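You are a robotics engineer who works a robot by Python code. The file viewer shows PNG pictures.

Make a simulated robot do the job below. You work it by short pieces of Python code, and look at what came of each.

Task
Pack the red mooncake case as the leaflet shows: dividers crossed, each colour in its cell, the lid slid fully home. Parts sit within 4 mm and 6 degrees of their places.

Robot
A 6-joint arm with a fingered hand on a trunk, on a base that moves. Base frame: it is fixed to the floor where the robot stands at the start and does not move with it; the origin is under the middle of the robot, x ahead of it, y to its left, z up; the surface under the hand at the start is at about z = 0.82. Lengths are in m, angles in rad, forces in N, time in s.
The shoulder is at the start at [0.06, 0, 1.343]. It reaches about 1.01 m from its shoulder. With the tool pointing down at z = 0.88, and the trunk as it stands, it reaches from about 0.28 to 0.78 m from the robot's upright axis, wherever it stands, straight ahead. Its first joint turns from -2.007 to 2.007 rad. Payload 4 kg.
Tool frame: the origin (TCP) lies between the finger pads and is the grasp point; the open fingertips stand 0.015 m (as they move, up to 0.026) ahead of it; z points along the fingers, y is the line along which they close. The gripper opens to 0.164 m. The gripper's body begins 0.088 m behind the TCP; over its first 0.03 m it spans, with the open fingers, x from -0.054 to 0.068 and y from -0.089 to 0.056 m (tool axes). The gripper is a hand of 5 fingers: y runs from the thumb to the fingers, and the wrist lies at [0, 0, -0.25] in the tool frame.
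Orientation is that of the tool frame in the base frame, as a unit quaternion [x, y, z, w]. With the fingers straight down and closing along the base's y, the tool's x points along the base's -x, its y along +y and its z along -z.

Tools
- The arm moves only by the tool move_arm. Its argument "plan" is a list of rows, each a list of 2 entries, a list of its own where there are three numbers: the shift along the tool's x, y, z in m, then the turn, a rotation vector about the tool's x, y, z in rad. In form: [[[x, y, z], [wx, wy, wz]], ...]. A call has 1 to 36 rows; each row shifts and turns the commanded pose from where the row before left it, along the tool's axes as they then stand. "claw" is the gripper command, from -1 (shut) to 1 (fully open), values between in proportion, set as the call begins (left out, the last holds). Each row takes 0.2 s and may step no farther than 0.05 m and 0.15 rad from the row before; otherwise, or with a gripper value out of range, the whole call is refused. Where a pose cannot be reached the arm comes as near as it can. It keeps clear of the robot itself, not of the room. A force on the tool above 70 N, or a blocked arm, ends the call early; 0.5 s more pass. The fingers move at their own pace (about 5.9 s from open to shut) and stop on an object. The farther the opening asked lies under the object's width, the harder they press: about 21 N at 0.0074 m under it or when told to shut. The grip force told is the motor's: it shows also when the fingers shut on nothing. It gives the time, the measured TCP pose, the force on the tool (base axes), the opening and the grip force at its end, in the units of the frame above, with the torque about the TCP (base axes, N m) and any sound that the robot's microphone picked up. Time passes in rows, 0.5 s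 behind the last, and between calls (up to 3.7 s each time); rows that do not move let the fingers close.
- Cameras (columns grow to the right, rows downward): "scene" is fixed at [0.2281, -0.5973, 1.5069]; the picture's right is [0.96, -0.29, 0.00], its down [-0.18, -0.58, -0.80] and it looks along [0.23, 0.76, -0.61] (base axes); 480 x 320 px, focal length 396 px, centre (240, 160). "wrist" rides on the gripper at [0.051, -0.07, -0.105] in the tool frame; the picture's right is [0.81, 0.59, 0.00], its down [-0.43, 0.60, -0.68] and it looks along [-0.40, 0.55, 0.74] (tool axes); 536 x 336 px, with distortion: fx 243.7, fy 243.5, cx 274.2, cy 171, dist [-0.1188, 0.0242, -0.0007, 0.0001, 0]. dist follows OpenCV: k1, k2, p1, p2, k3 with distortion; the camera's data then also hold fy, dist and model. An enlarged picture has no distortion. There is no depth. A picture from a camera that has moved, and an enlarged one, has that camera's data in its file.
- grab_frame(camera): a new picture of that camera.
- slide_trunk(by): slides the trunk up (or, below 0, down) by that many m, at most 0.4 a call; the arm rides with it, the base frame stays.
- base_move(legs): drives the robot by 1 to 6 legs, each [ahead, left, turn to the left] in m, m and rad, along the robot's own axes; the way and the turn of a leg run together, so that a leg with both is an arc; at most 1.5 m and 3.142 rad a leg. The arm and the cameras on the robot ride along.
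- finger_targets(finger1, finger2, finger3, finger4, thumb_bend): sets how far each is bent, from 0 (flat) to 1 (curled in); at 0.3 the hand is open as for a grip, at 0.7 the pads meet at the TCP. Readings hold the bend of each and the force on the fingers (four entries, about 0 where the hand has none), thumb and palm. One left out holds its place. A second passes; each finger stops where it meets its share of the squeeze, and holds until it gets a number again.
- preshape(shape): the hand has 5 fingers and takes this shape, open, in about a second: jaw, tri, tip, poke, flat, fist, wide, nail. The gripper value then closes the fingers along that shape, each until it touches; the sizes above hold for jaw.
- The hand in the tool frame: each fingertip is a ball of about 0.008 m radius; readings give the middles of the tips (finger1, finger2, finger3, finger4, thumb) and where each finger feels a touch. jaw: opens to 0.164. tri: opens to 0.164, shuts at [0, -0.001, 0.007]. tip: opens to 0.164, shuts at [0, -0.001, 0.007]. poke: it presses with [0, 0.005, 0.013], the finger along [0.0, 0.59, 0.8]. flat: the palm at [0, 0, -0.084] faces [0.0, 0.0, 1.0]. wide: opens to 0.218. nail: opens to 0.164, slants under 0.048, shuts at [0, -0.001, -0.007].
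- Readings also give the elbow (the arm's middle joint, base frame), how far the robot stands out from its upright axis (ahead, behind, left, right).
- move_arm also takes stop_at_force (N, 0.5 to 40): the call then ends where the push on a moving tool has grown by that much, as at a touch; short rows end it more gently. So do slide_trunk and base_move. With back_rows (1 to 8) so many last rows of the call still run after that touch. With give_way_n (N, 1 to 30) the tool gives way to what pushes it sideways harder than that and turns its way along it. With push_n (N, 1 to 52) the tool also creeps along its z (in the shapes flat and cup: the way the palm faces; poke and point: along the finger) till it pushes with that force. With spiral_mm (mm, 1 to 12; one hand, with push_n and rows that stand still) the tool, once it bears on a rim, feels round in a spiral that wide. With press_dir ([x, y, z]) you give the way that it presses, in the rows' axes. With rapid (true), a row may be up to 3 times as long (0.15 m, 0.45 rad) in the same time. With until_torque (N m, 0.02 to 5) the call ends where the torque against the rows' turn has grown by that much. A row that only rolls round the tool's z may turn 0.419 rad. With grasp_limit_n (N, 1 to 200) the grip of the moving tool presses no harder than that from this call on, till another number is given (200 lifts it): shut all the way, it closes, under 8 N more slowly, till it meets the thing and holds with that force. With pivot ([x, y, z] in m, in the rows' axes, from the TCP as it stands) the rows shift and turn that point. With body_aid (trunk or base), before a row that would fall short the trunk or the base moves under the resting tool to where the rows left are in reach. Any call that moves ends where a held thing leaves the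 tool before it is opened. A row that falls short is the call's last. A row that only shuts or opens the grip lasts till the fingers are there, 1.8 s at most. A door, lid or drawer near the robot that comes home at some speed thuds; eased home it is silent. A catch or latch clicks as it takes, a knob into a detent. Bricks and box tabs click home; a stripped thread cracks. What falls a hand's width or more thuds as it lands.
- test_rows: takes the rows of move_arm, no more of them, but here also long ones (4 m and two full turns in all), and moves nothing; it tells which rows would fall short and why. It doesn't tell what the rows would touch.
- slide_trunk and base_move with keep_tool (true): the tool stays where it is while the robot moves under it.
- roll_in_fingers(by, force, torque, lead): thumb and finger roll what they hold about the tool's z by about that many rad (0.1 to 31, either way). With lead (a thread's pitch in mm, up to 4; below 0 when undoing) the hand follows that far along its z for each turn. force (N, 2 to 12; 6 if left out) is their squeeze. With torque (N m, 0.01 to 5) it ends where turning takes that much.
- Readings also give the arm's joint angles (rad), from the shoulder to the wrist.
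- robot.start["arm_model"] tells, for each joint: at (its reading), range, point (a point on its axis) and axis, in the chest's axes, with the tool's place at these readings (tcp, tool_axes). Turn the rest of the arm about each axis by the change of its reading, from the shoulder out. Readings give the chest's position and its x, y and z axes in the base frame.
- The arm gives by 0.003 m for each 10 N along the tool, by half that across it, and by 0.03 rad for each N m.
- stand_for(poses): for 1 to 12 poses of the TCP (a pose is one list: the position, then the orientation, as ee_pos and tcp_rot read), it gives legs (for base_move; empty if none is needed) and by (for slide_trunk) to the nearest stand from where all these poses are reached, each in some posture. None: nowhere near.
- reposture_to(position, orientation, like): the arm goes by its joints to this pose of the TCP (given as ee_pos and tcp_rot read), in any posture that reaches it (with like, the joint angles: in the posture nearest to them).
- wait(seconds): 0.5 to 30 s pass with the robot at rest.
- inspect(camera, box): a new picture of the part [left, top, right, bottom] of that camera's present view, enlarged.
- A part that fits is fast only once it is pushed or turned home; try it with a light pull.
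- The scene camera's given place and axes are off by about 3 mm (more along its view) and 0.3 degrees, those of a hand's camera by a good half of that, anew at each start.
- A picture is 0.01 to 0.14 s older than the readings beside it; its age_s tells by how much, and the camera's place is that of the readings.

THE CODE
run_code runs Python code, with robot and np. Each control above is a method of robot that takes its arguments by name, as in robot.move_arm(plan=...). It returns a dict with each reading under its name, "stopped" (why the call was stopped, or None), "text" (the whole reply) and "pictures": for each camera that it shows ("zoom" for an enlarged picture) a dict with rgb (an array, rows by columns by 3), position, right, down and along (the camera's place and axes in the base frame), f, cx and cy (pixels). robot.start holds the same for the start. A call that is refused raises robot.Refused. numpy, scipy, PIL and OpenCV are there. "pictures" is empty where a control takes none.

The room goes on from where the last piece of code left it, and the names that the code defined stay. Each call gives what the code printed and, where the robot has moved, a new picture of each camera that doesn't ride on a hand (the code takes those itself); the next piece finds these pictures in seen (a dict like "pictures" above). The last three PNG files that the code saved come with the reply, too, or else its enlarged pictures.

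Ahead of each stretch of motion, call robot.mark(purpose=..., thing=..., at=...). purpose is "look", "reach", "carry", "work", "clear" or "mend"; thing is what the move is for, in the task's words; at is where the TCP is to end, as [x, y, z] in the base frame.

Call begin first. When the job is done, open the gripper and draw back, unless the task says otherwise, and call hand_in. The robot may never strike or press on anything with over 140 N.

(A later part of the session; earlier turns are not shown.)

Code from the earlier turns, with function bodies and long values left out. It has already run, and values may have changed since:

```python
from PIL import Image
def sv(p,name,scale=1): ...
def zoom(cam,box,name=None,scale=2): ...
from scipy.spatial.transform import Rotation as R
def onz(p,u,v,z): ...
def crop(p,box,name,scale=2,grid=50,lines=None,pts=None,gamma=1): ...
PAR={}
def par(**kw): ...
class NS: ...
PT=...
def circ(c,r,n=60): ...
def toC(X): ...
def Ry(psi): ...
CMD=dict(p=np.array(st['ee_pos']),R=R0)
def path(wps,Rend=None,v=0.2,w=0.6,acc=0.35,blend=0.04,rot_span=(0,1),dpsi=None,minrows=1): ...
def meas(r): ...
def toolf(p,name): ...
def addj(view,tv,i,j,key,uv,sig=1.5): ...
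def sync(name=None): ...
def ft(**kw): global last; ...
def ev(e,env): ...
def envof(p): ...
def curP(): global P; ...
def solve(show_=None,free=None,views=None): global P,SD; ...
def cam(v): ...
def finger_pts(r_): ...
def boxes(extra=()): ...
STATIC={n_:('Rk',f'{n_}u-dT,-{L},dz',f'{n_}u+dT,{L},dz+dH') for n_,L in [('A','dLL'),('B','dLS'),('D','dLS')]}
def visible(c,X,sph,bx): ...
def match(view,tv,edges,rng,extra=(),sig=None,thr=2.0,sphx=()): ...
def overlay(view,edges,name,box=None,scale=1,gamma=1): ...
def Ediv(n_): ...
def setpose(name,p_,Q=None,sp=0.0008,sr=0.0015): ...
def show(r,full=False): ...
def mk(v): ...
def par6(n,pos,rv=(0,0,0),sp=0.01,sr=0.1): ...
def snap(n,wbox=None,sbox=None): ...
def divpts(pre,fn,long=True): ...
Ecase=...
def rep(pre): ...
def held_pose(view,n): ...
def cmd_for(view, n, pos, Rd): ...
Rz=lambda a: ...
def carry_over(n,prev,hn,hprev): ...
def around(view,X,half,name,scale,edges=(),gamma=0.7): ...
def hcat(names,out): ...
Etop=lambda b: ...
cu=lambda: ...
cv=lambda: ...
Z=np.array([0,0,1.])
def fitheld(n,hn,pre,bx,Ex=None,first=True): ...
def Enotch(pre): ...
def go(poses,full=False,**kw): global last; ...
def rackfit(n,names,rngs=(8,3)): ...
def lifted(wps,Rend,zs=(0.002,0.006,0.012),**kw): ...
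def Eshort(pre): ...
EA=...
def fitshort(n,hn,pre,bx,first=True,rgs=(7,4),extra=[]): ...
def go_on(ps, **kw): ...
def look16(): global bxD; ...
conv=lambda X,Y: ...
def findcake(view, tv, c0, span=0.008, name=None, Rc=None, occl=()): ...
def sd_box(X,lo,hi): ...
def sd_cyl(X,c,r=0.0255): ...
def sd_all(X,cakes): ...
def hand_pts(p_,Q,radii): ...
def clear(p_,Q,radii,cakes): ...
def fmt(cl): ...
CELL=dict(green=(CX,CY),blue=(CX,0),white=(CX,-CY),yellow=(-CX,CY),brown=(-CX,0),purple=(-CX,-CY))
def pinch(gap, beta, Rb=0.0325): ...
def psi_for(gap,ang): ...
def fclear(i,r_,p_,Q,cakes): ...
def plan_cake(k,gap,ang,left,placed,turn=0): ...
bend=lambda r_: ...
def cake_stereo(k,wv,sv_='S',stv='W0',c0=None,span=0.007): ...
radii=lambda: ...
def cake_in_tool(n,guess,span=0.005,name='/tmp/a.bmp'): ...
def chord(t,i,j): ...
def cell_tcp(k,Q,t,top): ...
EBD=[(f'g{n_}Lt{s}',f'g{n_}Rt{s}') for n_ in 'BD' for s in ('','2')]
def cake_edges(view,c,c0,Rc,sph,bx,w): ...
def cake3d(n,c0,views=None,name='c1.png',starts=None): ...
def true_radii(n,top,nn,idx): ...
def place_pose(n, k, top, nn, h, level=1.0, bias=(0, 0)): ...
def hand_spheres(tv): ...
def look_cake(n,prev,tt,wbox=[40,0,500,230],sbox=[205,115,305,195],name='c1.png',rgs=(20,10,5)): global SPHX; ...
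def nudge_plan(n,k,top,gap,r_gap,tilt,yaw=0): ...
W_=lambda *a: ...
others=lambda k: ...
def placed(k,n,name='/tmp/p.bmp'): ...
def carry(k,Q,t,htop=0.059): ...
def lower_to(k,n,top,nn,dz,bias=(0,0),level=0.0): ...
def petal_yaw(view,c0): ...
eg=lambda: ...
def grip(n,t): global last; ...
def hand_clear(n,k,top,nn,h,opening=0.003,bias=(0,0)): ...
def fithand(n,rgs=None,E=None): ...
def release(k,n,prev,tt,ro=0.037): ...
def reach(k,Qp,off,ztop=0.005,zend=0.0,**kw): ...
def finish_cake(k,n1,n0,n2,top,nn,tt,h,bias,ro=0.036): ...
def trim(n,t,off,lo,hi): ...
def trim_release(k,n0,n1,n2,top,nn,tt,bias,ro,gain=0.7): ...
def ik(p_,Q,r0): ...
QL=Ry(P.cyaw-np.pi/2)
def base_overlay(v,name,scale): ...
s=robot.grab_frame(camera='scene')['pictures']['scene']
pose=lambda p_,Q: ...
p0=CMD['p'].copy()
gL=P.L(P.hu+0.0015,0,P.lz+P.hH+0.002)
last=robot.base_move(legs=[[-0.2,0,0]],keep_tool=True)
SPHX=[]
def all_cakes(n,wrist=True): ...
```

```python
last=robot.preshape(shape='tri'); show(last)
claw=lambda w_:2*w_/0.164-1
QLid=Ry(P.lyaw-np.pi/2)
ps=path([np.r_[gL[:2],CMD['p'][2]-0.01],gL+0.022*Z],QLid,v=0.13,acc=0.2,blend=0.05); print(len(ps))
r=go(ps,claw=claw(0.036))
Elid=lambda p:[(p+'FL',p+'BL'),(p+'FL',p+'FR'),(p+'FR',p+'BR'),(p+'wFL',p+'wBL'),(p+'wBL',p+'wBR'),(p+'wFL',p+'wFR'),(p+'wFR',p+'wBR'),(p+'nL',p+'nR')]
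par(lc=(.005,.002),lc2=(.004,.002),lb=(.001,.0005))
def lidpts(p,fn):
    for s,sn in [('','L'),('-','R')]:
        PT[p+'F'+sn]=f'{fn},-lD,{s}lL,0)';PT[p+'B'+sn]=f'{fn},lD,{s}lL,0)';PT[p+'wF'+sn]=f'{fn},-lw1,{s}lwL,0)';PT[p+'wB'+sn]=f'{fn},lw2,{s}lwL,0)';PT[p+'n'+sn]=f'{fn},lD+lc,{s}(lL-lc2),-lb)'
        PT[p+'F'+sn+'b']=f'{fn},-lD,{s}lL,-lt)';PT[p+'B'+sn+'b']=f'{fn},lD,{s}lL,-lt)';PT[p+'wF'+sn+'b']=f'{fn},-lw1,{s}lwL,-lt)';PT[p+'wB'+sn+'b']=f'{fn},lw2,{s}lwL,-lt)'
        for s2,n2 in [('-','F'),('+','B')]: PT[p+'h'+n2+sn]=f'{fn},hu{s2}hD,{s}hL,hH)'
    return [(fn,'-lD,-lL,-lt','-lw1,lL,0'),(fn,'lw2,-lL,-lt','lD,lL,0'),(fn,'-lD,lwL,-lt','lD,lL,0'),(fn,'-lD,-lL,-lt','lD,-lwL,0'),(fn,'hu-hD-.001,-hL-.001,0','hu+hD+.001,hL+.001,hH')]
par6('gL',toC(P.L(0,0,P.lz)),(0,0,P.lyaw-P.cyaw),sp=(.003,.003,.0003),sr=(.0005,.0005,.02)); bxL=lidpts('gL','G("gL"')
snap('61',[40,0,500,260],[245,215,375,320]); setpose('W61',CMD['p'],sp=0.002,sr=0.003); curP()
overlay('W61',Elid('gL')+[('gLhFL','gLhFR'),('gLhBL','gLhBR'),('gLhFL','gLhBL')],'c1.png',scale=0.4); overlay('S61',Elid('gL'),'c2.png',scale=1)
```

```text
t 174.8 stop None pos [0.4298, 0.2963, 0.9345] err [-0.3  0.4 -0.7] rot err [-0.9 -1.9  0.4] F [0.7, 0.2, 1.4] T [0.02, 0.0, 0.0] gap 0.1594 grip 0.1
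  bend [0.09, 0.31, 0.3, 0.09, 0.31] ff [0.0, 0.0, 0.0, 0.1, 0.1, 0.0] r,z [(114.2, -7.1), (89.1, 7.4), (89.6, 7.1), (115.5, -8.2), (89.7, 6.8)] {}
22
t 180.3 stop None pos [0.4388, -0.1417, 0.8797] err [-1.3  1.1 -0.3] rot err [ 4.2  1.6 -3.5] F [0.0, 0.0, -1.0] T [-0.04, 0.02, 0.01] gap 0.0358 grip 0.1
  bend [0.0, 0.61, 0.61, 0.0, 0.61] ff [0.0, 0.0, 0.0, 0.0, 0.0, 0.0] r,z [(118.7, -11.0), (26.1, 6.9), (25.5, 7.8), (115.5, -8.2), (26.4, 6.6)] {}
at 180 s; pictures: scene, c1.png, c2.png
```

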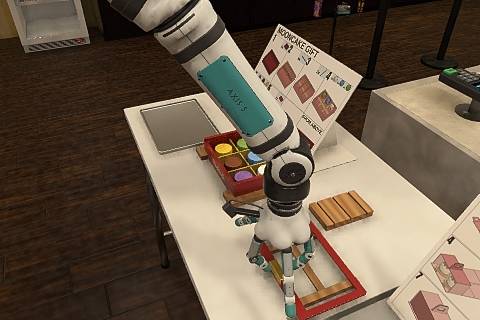

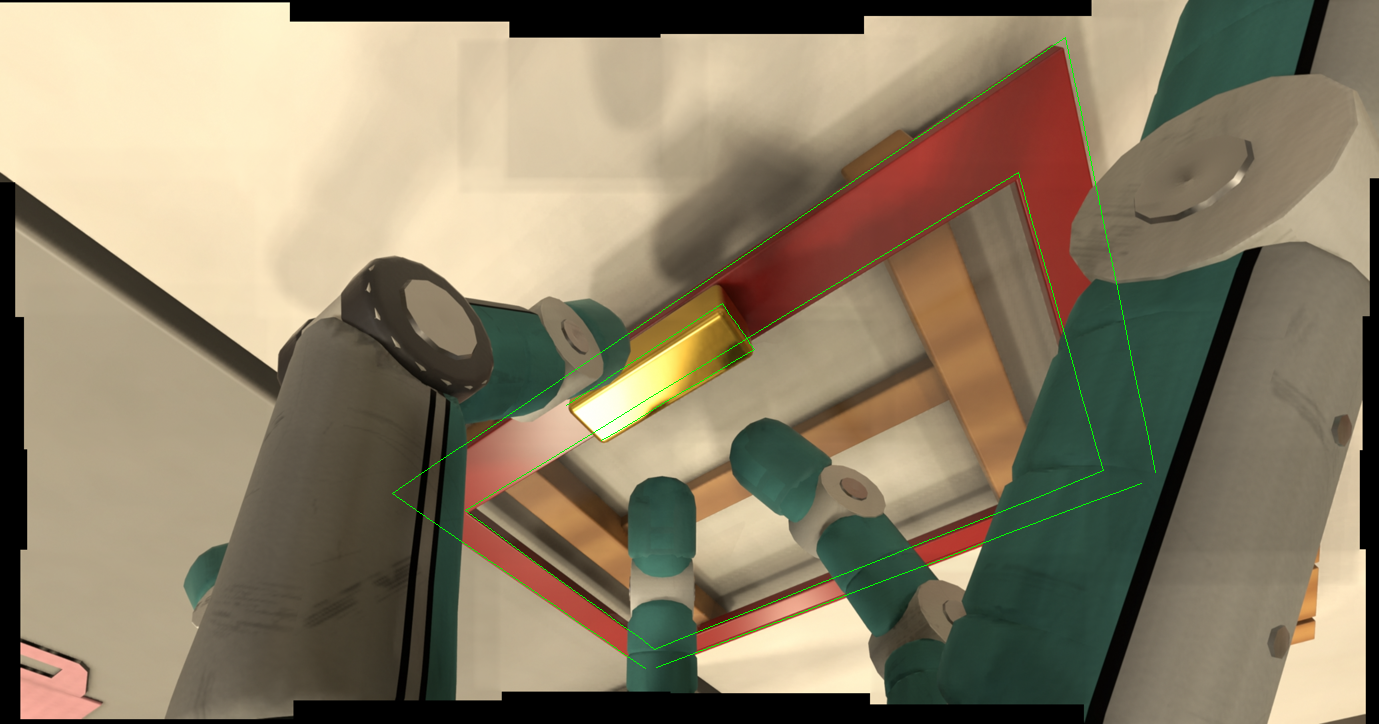

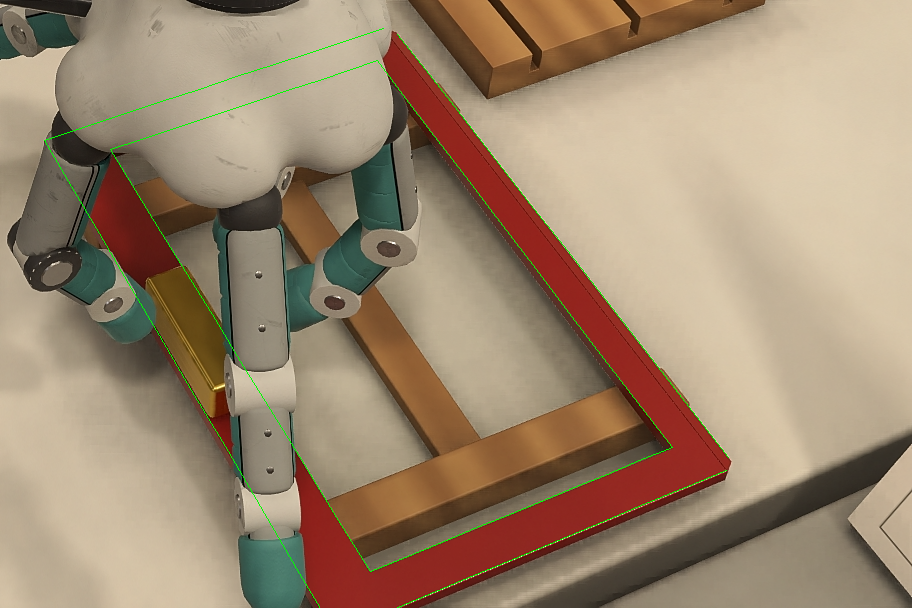

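```python
import inspect as _i
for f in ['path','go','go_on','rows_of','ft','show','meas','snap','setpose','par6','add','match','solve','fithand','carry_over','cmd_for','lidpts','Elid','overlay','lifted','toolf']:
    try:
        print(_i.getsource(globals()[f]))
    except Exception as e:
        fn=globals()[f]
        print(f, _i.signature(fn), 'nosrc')
print(CMD)
print(last['text'] if isinstance(last,dict) and 'text' in last else last)
```

```text
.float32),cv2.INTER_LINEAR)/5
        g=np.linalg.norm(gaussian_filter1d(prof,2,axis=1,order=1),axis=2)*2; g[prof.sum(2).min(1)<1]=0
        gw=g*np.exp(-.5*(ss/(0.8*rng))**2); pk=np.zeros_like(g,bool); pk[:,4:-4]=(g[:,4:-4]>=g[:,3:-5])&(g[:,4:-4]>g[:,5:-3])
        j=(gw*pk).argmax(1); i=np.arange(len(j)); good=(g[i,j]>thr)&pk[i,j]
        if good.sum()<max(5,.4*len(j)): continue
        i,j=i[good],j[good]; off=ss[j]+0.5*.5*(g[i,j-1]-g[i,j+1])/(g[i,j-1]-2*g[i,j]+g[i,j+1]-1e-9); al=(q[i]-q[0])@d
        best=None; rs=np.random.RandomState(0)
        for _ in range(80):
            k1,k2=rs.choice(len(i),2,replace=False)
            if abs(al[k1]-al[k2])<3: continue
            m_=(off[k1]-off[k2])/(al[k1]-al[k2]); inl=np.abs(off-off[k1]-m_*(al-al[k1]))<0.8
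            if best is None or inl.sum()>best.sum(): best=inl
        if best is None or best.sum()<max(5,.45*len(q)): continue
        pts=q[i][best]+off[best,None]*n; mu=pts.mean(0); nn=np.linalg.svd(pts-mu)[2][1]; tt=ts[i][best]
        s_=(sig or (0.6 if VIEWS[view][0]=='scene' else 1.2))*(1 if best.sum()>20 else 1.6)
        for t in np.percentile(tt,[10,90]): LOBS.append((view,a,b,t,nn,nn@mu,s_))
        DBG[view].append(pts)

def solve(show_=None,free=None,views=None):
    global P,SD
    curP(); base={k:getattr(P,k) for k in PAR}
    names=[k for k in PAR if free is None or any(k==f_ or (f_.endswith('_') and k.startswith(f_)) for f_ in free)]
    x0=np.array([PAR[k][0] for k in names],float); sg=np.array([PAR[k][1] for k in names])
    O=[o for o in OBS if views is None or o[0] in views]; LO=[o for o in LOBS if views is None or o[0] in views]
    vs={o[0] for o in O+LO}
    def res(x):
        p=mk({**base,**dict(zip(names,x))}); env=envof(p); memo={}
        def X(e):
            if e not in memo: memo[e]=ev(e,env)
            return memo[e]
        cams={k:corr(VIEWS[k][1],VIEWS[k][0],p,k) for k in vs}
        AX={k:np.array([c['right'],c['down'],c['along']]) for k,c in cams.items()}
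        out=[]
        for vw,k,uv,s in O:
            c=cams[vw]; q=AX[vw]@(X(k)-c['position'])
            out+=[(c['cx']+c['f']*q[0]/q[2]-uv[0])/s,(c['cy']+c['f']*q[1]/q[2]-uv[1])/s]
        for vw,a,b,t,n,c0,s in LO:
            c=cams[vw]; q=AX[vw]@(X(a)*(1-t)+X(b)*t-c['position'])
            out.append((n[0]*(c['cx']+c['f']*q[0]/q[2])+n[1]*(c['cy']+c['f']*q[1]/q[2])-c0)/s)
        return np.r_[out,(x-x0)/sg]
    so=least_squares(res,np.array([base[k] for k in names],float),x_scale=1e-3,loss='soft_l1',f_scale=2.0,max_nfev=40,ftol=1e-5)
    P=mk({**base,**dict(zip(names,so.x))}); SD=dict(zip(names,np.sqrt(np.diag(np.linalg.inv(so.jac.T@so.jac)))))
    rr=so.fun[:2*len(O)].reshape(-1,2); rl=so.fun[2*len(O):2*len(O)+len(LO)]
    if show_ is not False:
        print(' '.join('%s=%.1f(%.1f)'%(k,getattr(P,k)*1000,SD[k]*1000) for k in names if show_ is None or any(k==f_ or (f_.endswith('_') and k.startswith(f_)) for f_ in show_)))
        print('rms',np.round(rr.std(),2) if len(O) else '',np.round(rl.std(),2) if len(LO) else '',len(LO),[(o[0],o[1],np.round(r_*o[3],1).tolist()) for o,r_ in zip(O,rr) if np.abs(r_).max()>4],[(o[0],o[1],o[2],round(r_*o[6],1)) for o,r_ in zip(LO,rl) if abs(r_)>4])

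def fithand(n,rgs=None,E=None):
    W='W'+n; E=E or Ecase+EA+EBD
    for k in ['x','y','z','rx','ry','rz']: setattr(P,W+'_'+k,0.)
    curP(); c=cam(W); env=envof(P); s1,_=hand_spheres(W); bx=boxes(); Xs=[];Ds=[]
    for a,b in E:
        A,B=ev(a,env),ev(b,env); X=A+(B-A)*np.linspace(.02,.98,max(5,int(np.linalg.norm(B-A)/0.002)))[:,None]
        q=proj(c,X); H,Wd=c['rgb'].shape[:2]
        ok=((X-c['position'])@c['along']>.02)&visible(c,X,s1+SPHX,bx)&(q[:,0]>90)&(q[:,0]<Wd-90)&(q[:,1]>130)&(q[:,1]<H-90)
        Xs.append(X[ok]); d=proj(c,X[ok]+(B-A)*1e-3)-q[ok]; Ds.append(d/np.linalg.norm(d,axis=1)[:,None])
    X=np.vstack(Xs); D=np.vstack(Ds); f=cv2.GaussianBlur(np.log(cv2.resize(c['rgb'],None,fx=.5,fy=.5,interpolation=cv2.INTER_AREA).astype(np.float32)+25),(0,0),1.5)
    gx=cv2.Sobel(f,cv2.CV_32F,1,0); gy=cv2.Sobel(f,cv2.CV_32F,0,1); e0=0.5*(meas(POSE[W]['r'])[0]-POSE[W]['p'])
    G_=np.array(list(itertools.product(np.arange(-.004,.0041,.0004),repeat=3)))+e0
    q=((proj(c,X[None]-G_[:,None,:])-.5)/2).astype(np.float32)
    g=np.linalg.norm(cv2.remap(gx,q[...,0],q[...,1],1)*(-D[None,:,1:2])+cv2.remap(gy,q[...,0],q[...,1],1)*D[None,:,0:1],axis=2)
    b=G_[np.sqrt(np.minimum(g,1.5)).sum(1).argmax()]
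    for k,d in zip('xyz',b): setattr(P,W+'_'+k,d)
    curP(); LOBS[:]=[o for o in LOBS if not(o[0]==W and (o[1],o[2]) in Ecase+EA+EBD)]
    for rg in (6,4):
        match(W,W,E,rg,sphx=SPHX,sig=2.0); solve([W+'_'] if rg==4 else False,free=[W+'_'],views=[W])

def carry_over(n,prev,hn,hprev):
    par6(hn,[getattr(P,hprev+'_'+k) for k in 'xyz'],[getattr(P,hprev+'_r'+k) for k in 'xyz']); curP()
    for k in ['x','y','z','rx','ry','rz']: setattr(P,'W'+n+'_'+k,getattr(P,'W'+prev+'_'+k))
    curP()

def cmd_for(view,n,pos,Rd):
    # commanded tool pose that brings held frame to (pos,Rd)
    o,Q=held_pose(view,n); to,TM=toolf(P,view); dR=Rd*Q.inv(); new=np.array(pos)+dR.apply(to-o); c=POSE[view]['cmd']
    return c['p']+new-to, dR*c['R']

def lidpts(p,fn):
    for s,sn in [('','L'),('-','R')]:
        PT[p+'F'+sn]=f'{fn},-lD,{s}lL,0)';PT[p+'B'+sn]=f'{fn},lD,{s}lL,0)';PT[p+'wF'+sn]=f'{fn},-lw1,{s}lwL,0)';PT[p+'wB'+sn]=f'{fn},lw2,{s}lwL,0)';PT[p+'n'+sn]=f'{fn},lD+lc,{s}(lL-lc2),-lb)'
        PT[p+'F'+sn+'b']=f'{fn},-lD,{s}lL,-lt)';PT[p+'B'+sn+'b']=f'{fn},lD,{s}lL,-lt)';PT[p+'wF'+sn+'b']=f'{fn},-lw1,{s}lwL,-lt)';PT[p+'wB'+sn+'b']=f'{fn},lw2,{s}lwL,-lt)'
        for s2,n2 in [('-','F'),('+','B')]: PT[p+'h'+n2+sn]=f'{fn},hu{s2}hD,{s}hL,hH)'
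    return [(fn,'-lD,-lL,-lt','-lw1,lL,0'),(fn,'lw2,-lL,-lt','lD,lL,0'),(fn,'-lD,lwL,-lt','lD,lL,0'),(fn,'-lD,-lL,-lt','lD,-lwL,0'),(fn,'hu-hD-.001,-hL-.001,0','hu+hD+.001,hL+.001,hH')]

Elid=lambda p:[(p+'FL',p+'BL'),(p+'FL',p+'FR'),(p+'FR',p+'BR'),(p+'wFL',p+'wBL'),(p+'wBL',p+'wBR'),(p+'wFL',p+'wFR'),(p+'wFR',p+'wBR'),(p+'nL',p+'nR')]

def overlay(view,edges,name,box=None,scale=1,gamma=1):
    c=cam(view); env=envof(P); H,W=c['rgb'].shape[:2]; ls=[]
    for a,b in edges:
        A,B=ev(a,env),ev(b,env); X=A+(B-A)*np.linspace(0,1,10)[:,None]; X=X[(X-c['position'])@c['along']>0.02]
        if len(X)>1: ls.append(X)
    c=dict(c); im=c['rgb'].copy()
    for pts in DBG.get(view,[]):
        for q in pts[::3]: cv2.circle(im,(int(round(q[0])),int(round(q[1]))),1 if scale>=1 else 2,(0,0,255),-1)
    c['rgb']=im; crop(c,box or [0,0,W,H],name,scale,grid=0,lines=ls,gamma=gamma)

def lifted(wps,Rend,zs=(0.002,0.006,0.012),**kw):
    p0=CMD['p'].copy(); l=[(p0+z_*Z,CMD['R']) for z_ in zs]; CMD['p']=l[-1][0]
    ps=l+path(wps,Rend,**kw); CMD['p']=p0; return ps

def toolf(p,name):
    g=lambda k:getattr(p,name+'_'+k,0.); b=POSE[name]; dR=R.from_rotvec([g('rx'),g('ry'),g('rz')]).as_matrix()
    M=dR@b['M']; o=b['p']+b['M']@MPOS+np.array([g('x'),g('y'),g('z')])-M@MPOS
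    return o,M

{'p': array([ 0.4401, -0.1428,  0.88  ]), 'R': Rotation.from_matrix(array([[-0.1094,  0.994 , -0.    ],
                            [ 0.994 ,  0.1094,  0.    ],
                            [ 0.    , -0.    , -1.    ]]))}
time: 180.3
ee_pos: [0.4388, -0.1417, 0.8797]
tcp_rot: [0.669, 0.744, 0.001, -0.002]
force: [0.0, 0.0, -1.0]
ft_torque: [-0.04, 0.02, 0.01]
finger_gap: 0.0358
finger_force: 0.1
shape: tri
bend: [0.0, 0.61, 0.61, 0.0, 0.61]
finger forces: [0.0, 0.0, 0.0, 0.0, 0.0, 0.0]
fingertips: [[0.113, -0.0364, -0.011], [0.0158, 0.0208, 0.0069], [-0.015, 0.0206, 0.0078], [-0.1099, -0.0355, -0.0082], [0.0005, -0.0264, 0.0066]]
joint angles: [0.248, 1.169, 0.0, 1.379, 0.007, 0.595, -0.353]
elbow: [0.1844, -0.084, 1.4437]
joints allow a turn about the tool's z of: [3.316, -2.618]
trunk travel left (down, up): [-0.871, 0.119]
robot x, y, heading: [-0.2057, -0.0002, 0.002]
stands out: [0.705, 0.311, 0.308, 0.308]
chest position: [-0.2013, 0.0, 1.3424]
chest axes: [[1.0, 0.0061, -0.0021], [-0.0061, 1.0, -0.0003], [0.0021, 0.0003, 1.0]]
at 180 s; pictures: none, as the robot has not moved
```

```python
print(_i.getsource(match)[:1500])
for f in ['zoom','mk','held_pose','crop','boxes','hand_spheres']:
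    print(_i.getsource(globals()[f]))
print({k:round(getattr(P,k),4) for k in PAR if '_' not in k})
zoom('scene',[170,90,440,300],'s_now',4)
```

```text
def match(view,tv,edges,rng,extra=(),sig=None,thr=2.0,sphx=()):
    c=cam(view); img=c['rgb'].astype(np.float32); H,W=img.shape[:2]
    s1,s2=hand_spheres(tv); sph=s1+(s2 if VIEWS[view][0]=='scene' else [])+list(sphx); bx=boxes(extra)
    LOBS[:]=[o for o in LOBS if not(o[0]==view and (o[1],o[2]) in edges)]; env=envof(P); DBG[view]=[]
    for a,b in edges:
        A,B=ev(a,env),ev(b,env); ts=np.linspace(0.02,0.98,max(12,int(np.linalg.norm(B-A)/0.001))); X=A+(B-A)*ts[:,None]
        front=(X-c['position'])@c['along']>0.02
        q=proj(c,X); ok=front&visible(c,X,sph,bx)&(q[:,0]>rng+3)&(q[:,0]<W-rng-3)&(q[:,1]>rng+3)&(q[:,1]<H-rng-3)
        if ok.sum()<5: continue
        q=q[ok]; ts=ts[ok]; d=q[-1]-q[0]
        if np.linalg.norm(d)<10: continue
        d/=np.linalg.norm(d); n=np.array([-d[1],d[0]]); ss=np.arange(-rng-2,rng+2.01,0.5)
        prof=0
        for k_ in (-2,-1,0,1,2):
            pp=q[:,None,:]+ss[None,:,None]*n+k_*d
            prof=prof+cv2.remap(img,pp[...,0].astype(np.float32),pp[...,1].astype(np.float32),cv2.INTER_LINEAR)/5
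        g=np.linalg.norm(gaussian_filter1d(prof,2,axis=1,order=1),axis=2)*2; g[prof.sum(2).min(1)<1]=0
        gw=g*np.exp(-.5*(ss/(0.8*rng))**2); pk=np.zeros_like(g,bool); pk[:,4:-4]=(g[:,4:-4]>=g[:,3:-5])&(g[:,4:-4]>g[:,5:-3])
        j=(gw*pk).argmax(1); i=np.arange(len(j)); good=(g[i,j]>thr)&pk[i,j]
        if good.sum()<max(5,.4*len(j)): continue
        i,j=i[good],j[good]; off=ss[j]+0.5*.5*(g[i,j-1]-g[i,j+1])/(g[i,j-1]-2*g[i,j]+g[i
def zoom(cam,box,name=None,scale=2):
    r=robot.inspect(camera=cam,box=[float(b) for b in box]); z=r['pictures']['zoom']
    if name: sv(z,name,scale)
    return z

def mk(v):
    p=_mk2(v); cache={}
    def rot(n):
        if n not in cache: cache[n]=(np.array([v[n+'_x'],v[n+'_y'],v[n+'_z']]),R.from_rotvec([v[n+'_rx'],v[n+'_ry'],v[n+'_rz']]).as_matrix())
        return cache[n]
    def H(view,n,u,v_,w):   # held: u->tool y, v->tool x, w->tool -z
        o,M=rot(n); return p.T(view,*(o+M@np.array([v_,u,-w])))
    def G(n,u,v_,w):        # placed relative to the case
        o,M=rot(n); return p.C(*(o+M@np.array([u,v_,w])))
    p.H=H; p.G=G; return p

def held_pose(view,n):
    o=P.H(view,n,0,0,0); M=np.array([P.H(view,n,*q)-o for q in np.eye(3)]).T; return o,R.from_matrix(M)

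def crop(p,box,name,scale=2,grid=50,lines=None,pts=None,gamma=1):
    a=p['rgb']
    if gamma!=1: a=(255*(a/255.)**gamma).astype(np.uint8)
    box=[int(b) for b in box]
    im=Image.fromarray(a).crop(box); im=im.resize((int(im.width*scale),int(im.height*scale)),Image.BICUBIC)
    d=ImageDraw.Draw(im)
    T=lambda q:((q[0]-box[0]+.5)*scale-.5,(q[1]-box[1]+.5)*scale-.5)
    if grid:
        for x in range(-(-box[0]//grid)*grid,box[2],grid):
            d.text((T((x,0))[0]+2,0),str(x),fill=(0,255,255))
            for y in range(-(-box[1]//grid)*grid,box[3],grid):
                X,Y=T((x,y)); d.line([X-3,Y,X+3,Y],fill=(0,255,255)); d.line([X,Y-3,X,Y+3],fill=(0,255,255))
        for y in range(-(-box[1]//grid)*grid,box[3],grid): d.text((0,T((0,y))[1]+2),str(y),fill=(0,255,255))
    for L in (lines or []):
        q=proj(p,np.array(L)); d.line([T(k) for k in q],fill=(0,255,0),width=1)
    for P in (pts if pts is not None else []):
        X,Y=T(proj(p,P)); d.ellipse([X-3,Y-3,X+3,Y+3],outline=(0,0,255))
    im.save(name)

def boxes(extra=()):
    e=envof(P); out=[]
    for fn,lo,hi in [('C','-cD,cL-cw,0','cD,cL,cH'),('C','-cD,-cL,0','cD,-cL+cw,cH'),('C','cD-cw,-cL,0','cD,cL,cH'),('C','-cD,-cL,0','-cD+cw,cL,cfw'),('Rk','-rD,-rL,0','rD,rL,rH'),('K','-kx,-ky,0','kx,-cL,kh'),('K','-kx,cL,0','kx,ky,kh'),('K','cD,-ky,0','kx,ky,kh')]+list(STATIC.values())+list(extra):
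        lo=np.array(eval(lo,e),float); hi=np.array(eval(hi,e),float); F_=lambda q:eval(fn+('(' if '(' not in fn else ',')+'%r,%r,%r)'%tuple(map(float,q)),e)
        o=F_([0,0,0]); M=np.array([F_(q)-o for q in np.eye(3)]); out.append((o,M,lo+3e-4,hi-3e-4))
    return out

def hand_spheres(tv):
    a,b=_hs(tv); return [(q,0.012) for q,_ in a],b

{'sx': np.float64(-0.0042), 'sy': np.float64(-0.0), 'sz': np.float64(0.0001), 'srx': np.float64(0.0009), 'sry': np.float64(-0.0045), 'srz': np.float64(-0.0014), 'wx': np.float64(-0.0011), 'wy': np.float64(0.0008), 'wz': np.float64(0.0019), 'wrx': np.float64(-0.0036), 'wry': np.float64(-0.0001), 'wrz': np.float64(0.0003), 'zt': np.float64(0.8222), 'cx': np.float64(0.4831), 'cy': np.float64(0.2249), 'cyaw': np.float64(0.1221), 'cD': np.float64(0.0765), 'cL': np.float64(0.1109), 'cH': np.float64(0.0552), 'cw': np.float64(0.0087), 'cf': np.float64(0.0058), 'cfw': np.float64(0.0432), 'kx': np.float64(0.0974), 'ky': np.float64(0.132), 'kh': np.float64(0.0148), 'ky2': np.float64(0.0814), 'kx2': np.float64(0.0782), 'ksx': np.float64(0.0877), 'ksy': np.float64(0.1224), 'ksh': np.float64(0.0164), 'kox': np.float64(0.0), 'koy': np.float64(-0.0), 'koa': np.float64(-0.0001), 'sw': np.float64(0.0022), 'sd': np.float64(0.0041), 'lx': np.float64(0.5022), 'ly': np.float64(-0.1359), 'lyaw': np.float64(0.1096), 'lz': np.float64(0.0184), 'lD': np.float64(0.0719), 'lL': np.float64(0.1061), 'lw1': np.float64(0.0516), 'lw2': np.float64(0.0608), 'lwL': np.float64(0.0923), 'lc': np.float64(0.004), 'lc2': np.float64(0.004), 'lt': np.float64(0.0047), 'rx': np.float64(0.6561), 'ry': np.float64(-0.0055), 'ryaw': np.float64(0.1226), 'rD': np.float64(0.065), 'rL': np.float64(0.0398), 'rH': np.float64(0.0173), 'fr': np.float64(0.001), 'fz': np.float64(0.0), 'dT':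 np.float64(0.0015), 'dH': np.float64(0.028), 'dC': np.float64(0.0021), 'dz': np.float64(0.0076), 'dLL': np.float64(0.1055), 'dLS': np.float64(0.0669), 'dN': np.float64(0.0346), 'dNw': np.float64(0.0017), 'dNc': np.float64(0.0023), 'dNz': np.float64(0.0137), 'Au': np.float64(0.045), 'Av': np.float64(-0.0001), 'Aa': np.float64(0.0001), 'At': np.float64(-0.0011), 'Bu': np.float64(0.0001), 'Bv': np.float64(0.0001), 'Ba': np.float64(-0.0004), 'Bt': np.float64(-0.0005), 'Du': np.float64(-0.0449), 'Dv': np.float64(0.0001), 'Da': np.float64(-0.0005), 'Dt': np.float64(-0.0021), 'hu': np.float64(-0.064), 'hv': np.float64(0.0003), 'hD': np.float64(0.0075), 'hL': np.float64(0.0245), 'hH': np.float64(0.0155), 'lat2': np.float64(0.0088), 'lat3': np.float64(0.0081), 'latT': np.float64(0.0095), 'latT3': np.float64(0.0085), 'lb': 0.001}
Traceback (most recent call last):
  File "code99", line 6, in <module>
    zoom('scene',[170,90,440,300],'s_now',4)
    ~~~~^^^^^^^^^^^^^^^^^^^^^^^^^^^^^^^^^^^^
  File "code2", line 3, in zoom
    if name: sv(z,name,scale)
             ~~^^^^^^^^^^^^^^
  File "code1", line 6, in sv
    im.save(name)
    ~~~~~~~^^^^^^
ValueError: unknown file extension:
at 180 s; pictures: 1772_zoom.png
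```

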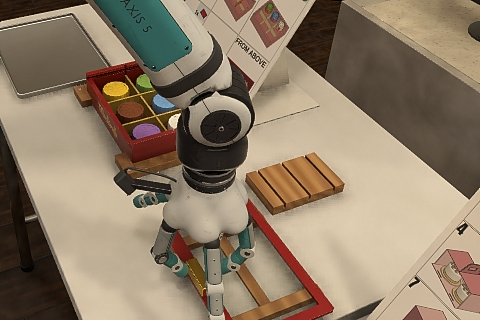

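```python
for v in ['W61','S61']:
    print(v,cam(v)['rgb'].shape)
overlay('W61',[], 'a.png',scale=0.6)
overlay('S61',[], 'b.png',scale=1.0)
r=robot.grab_frame(camera='scene'); sv(r['pictures']['scene'],'c.png',3)
print([k for k in PT if k.startswith('gL')])
print(STATIC)
```

```text
W61 (1811, 3449, 3)
S61 (608, 912, 3)
['gLFL', 'gLBL', 'gLwFL', 'gLwBL', 'gLnL', 'gLFLb', 'gLBLb', 'gLwFLb', 'gLwBLb', 'gLhFL', 'gLhBL', 'gLFR', 'gLBR', 'gLwFR', 'gLwBR', 'gLnR', 'gLFRb', 'gLBRb', 'gLwFRb', 'gLwBRb', 'gLhFR', 'gLhBR']
{'A': ('G("gA"', '-dT,-dLL,-dH', 'dT,dLL,0'), 'B': ('G("gB"', '-dT,-dLS,-dH', 'dT,dLS,0'), 'D': ('G("gD"', '-dT,-dLS,-dH', 'dT,dLS,0')}
at 180 s; pictures: b.png, c.png
```

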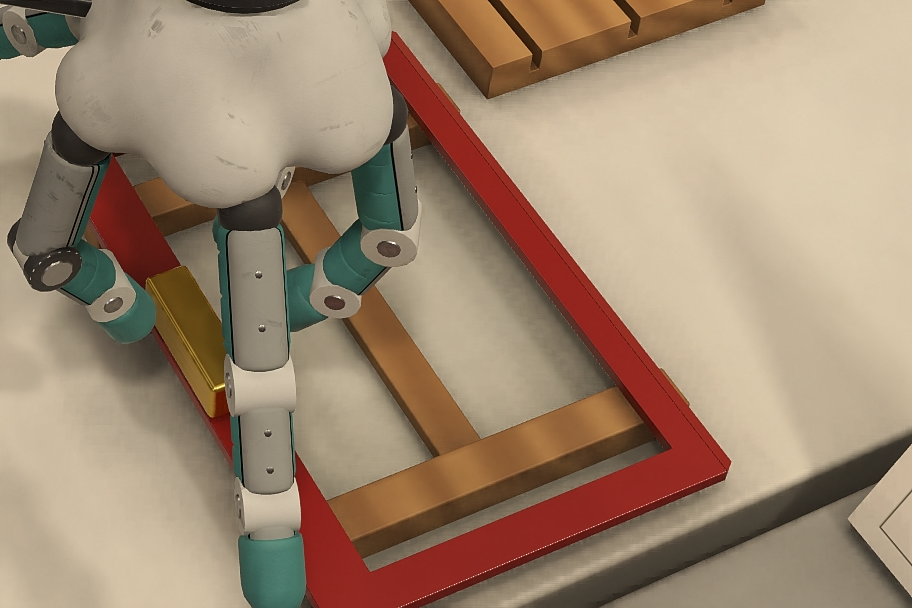

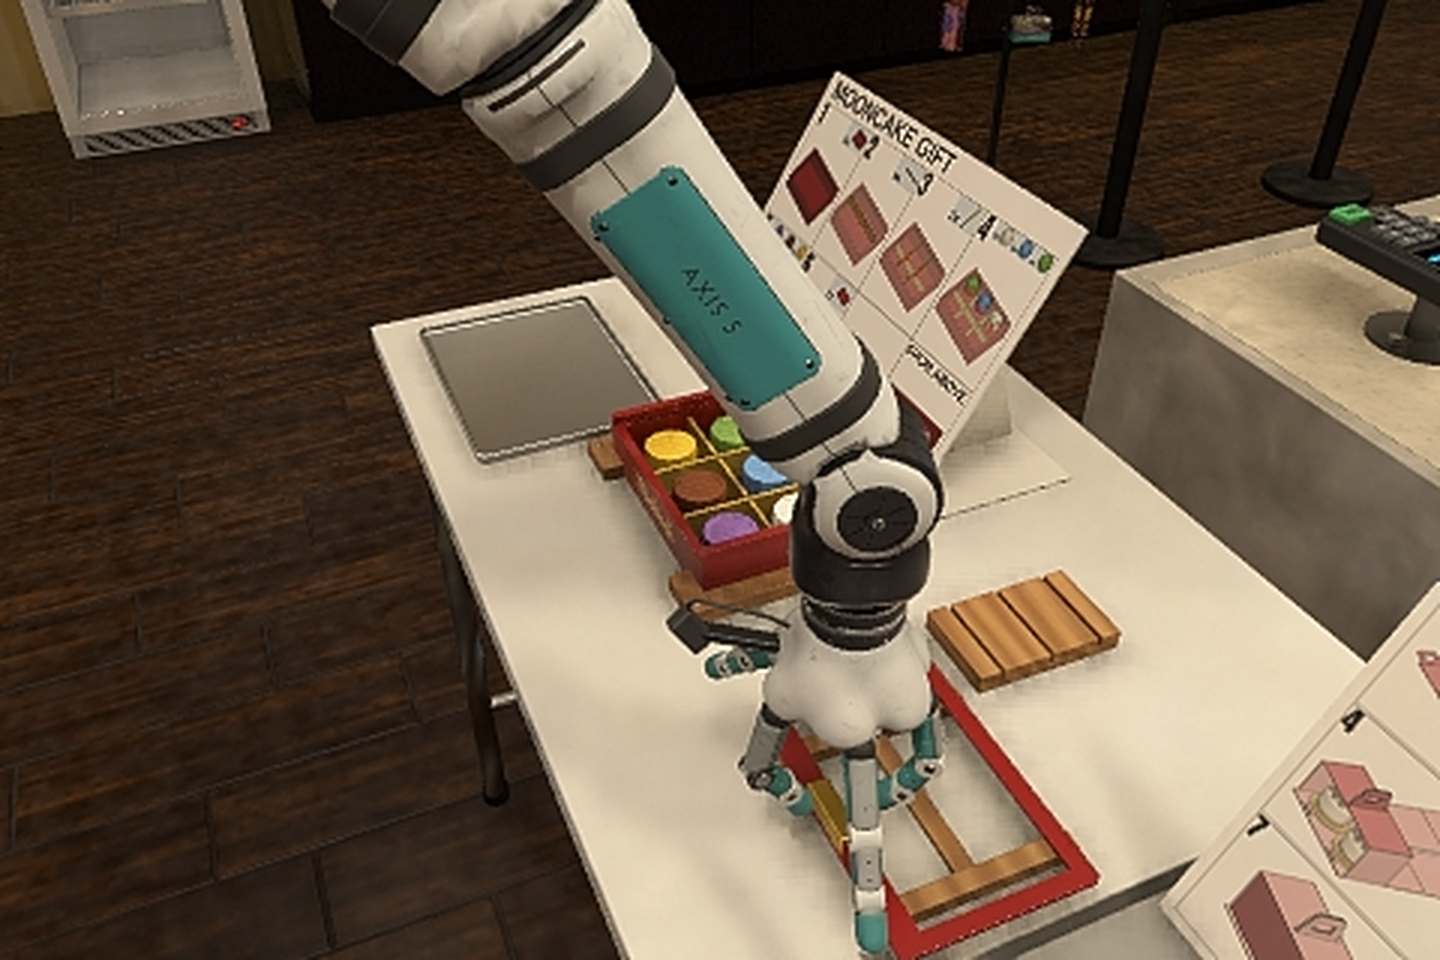

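```python
print(PT['gLFL'], SPHX)
EL=Elid('gL')
bxl=[('L','hu-hD-.001,-hL-.001,lz','hu+hD+.001,hL+.001,lz+hH')]
for rg in (12,6,4):
    match('W61','W61',EL,rg,bxl,sig=2.0); solve(['W61_'],free=['W61_'],views=['W61'])
overlay('W61',EL+[('gLhFL','gLhBL'),('gLhFL','gLhFR'),('gLhBL','gLhBR'),('gLhFR','gLhBR')],'a.png',scale=0.55)
print(toolf(P,'W61')[0], gL)
```

```text
G("gL",-lD,lL,0) []
W61_x=0.5(0.4) W61_y=1.4(0.6) W61_z=-0.1(0.4) W61_rx=-1.6(2.5) W61_ry=3.3(2.2) W61_rz=-4.6(2.1)
rms  1.64 16 [] [('W61', 'gLwFL', 'gLwFR', np.float64(-12.8))]
W61_x=1.2(0.4) W61_y=1.2(0.6) W61_z=0.3(0.5) W61_rx=-1.6(2.6) W61_ry=6.0(2.5) W61_rz=-2.8(2.1)
rms  0.61 14 [] []
W61_x=1.2(0.4) W61_y=1.2(0.6) W61_z=0.3(0.5) W61_rx=-1.6(2.6) W61_ry=6.0(2.5) W61_rz=-2.7(2.1)
rms  0.52 14 [] []
[ 0.4406 -0.1419  0.88  ] [ 0.4401 -0.1428  0.858 ]
at 180 s; pictures: a.png
```

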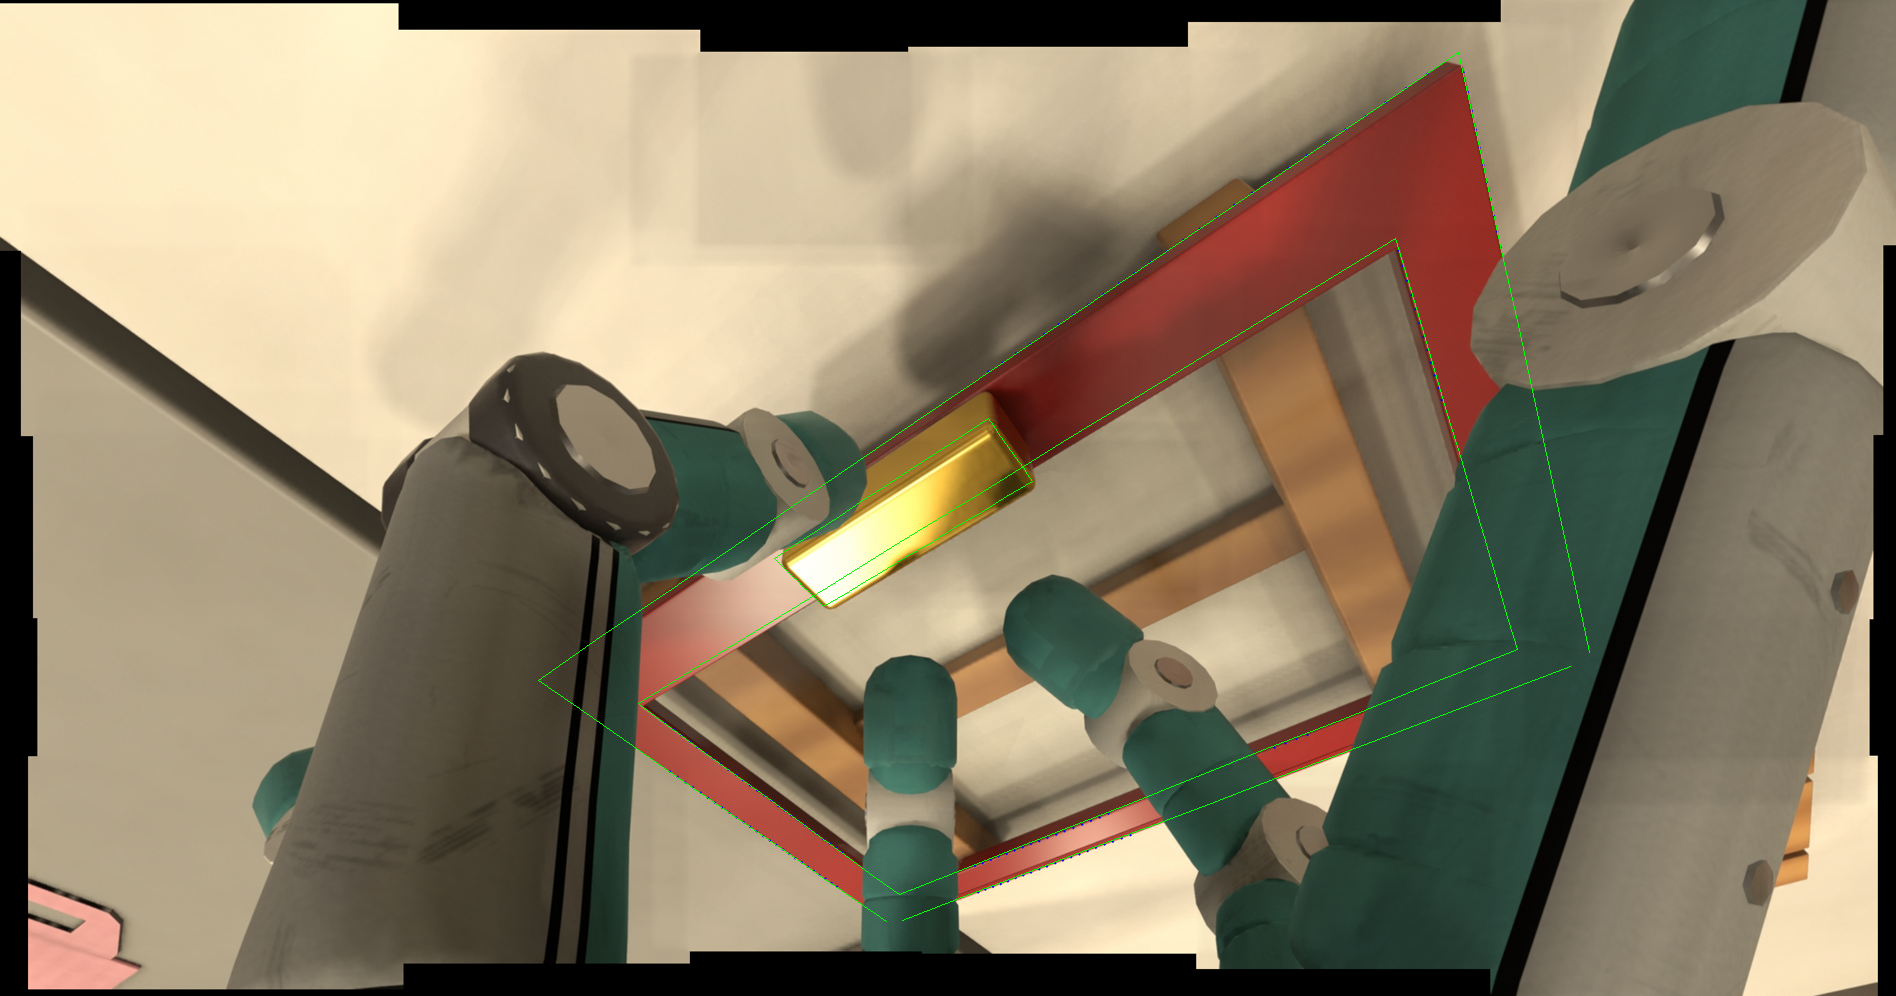

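```python
robot.mark(purpose='reach',thing='lid',at=gL.tolist())
go(path([gL],v=0.06),claw=claw(0.028))
go([(CMD['p'],CMD['R'])]*2,claw=-1,full=True)
snap('62',[40,0,500,260],[240,215,380,310])
overlay('W62',EL,'a.png',scale=0.55); overlay('S62',[], 'b.png')
```

```text
t 181.3 stop None pos [0.4393, -0.1421, 0.8573] err [-0.8  0.7 -0.7] rot err [ 4.2  1.6 -3.5] F [-0.4, 0.1, -0.3] T [0.02, -0.01, 0.0] gap 0.0298 grip 0.0
  bend [0.0, 0.65, 0.65, 0.08, 0.63] ff [0.0, 0.0, 0.0, 0.0, 0.0, 0.0] r,z [(118.1, -9.6), (18.4, 5.1), (18.6, 4.5), (114.6, -6.9), (18.0, 3.7)] {}
t 182.6 stop None pos [0.4412, -0.1422, 0.8567] err [ 1.1  0.6 -1.3] rot err [ 4.2  1.6 -3.5] F [0.36, 0.19, -0.18] T [0.01, 0.0, 0.0] gap 0.0245 grip 20.8
  bend [0.24, 0.68, 0.69, 0.23, 0.65] ff [0.0, 8.3, 7.9, 0.0, 14.8, 0.0] r,z [(97.8, 3.0), (13.6, 4.2), (14.8, 3.4), (98.8, 2.9), (14.5, 3.1)] {'touch': [None, [0.006, 0.0064, 0.0044], [-0.0071, 0.0078, 0.0029], None, [-0.0008, -0.0087, 0.0033]]}
time: 182.6
ee_pos: [0.4412, -0.1422, 0.8567]
tcp_rot: [0.669, 0.744, 0.001, -0.002]
force: [-0.1, 0.4, 0.5]
mean force: [0.36, 0.19, -0.18]
ft_torque: [0.01, 0.0, 0.0]
finger_gap: 0.0245
finger_force: 20.8
shape: tri
bend: [0.24, 0.68, 0.69, 0.23, 0.65]
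finger forces: [0.0, 8.3, 7.9, 0.0, 14.8, 0.0]
fingertips: [[0.0932, -0.0298, 0.003], [0.0066, 0.0119, 0.0042], [-0.0068, 0.0131, 0.0034], [-0.0938, -0.0309, 0.0029], [-0.0004, -0.0145, 0.0031]]
touch: [-, [0.006, 0.0064, 0.0044], [-0.0071, 0.0078, 0.0029], -, [-0.0008, -0.0087, 0.0033]]
joint angles: [0.248, 1.227, 0.0, 1.333, 0.007, 0.583, -0.353]
elbow: [0.1899, -0.0826, 1.4249]
joints allow a turn about the tool's z of: [3.316, -2.618]
trunk travel left (down, up): [-0.871, 0.119]
robot x, y, heading: [-0.2057, -0.0002, 0.002]
stands out: [0.702, 0.311, 0.308, 0.308]
chest position: [-0.2011, -0.0001, 1.3424]
chest axes: [[1.0, 0.0061, -0.0022], [-0.0061, 1.0, -0.0002], [0.0022, 0.0002, 1.0]]
at 183 s; pictures: scene, a.png, b.png
```

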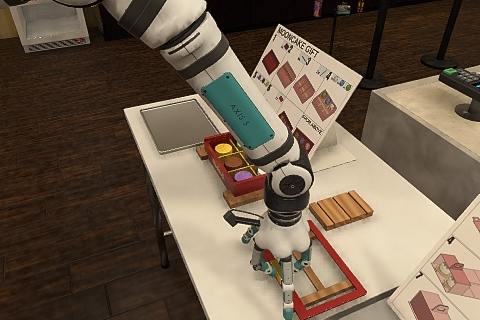

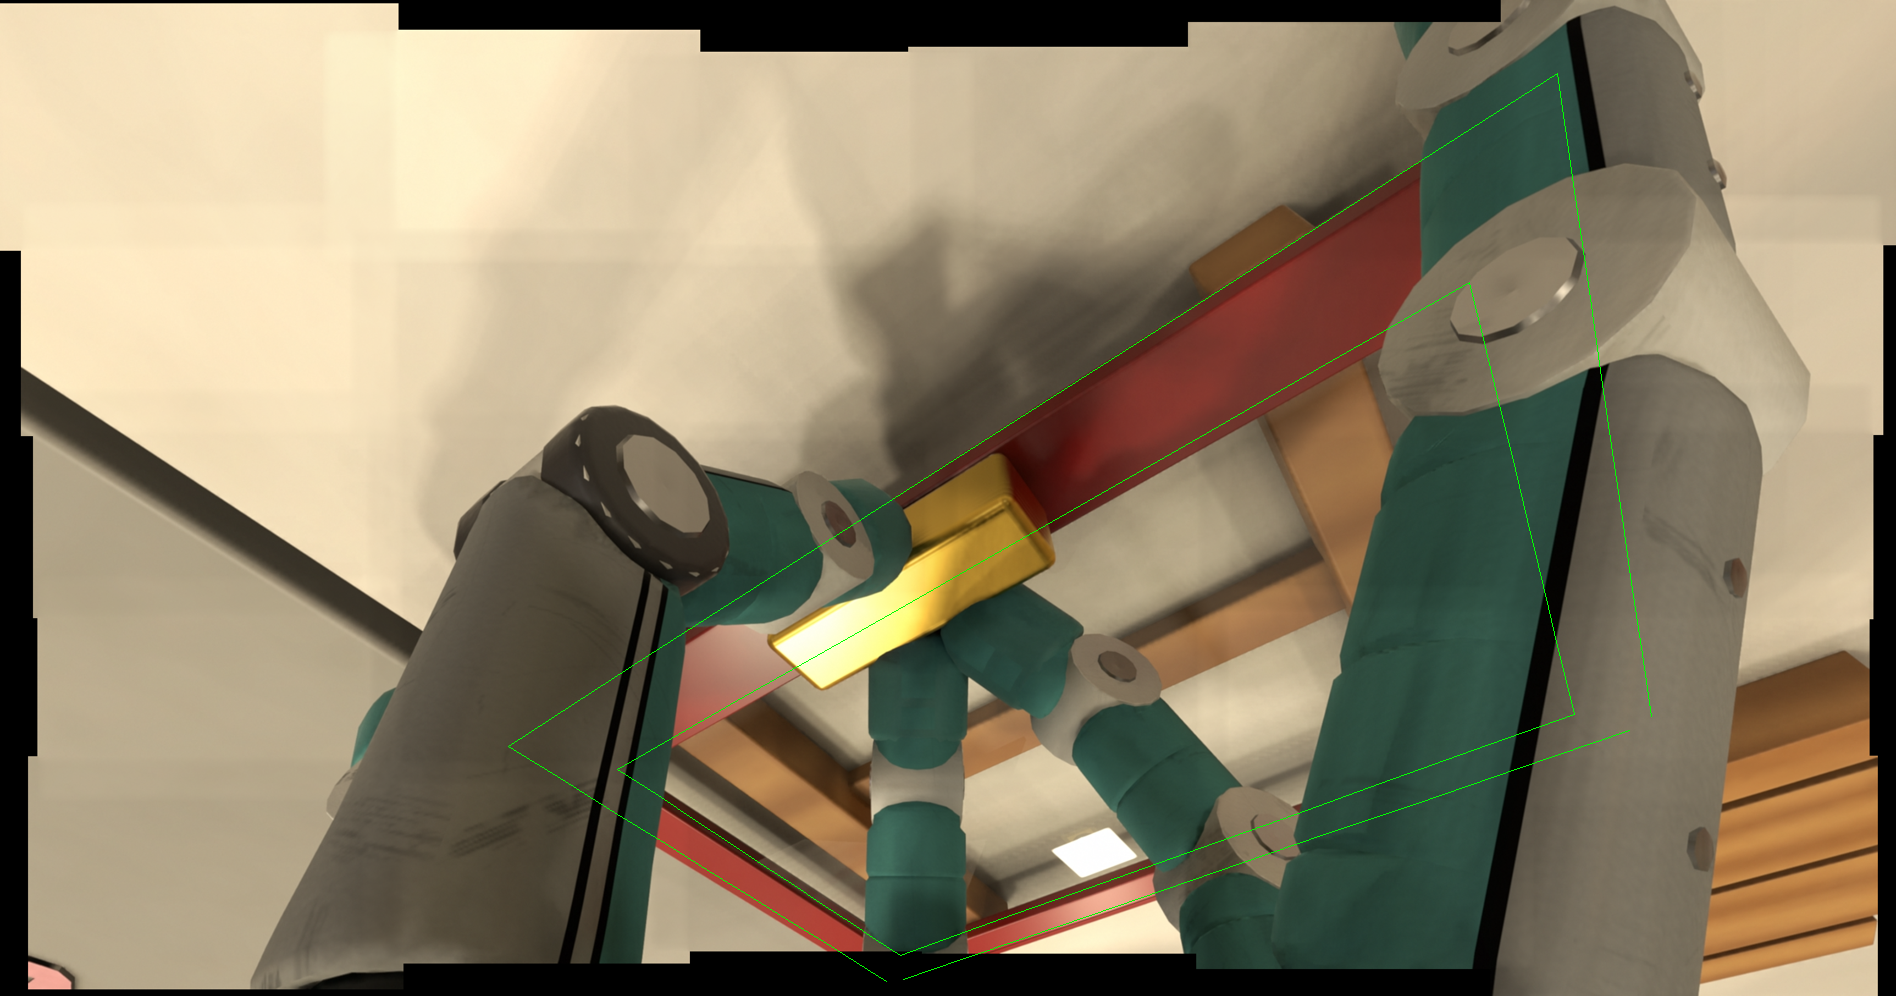

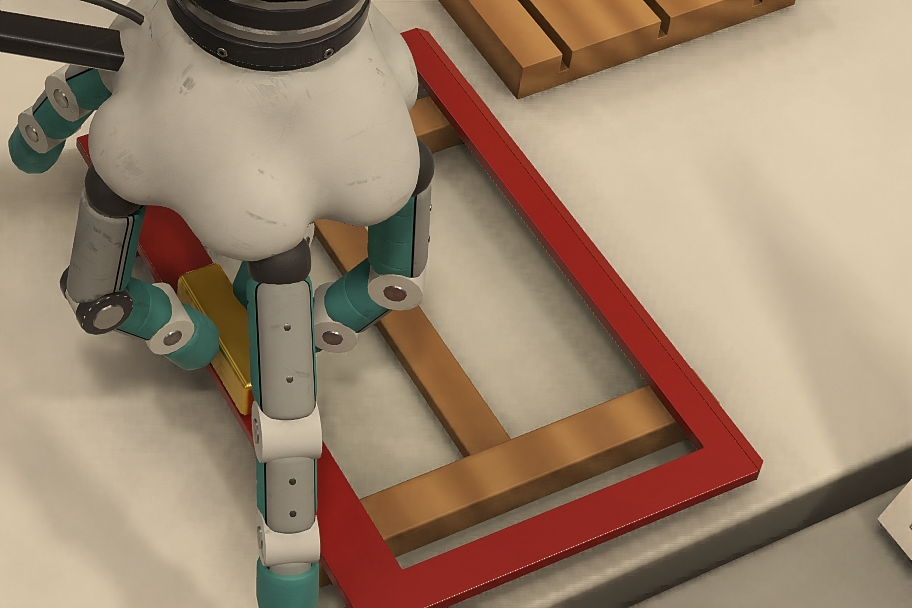

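```python
for rg in (12,6,4):
    match('W62','W62',EL,rg,bxl,sig=2.0); solve(['W62_'],free=['W62_'],views=['W62'])
o,M=toolf(P,'W62'); env=envof(P)
for k in ['gLhFL','gLhBL','gLhFR','gLhBR','gLFL','gLFR']: print(k,np.round(M.T@(ev(k,env)-o)*1000,1))
Eh=lambda p:[(p+'hFL',p+'hBL'),(p+'hFL',p+'hFR'),(p+'hBL',p+'hBR'),(p+'hFR',p+'hBR')]
c=cam('W62')
crop(c,[1300,750,2100,1400],'a.png',2,grid=0,lines=[[ev(a,env),ev(b,env)] for a,b in Eh('gL')],pts=[o+M@np.array(t) for t in last['touch'] if t]+[o+M@np.array(t) for t in last['fingertips']])
c=cam('S62')
crop(c,[100,200,400,450],'b.png',4,grid=0,lines=[[ev(a,env),ev(b,env)] for a,b in Eh('gL')],pts=[o+M@np.array(t) for t in last['touch'] if t]+[o+M@np.array(t) for t in last['fingertips']])
```

```text
W62_x=0.9(0.3) W62_y=0.5(0.6) W62_z=-1.5(0.5) W62_rx=0.9(1.5) W62_ry=0.3(1.4) W62_rz=-0.3(1.4)
rms  1.13 10 [] []
W62_x=1.6(0.3) W62_y=-0.5(0.5) W62_z=-2.5(0.5) W62_rx=0.3(1.5) W62_ry=1.0(1.5) W62_rz=-0.7(1.4)
rms  0.38 10 [] []
W62_x=1.6(0.3) W62_y=-0.6(0.5) W62_z=-2.6(0.5) W62_rx=0.1(1.4) W62_ry=1.0(1.5) W62_rz=-0.7(1.4)
rms  0.45 10 [] []
gLhFL [ 25.3 -10.5  -0.6]
gLhBL [25.3  4.4 -0.6]
gLhFR [-23.8 -10.3  -0.8]
gLhBR [-23.8   4.6  -0.8]
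gLFL [106.7 -11.3  15.3]
gLFR [-105.4  -10.4   14.3]
at 183 s; pictures: a.png, b.png
```

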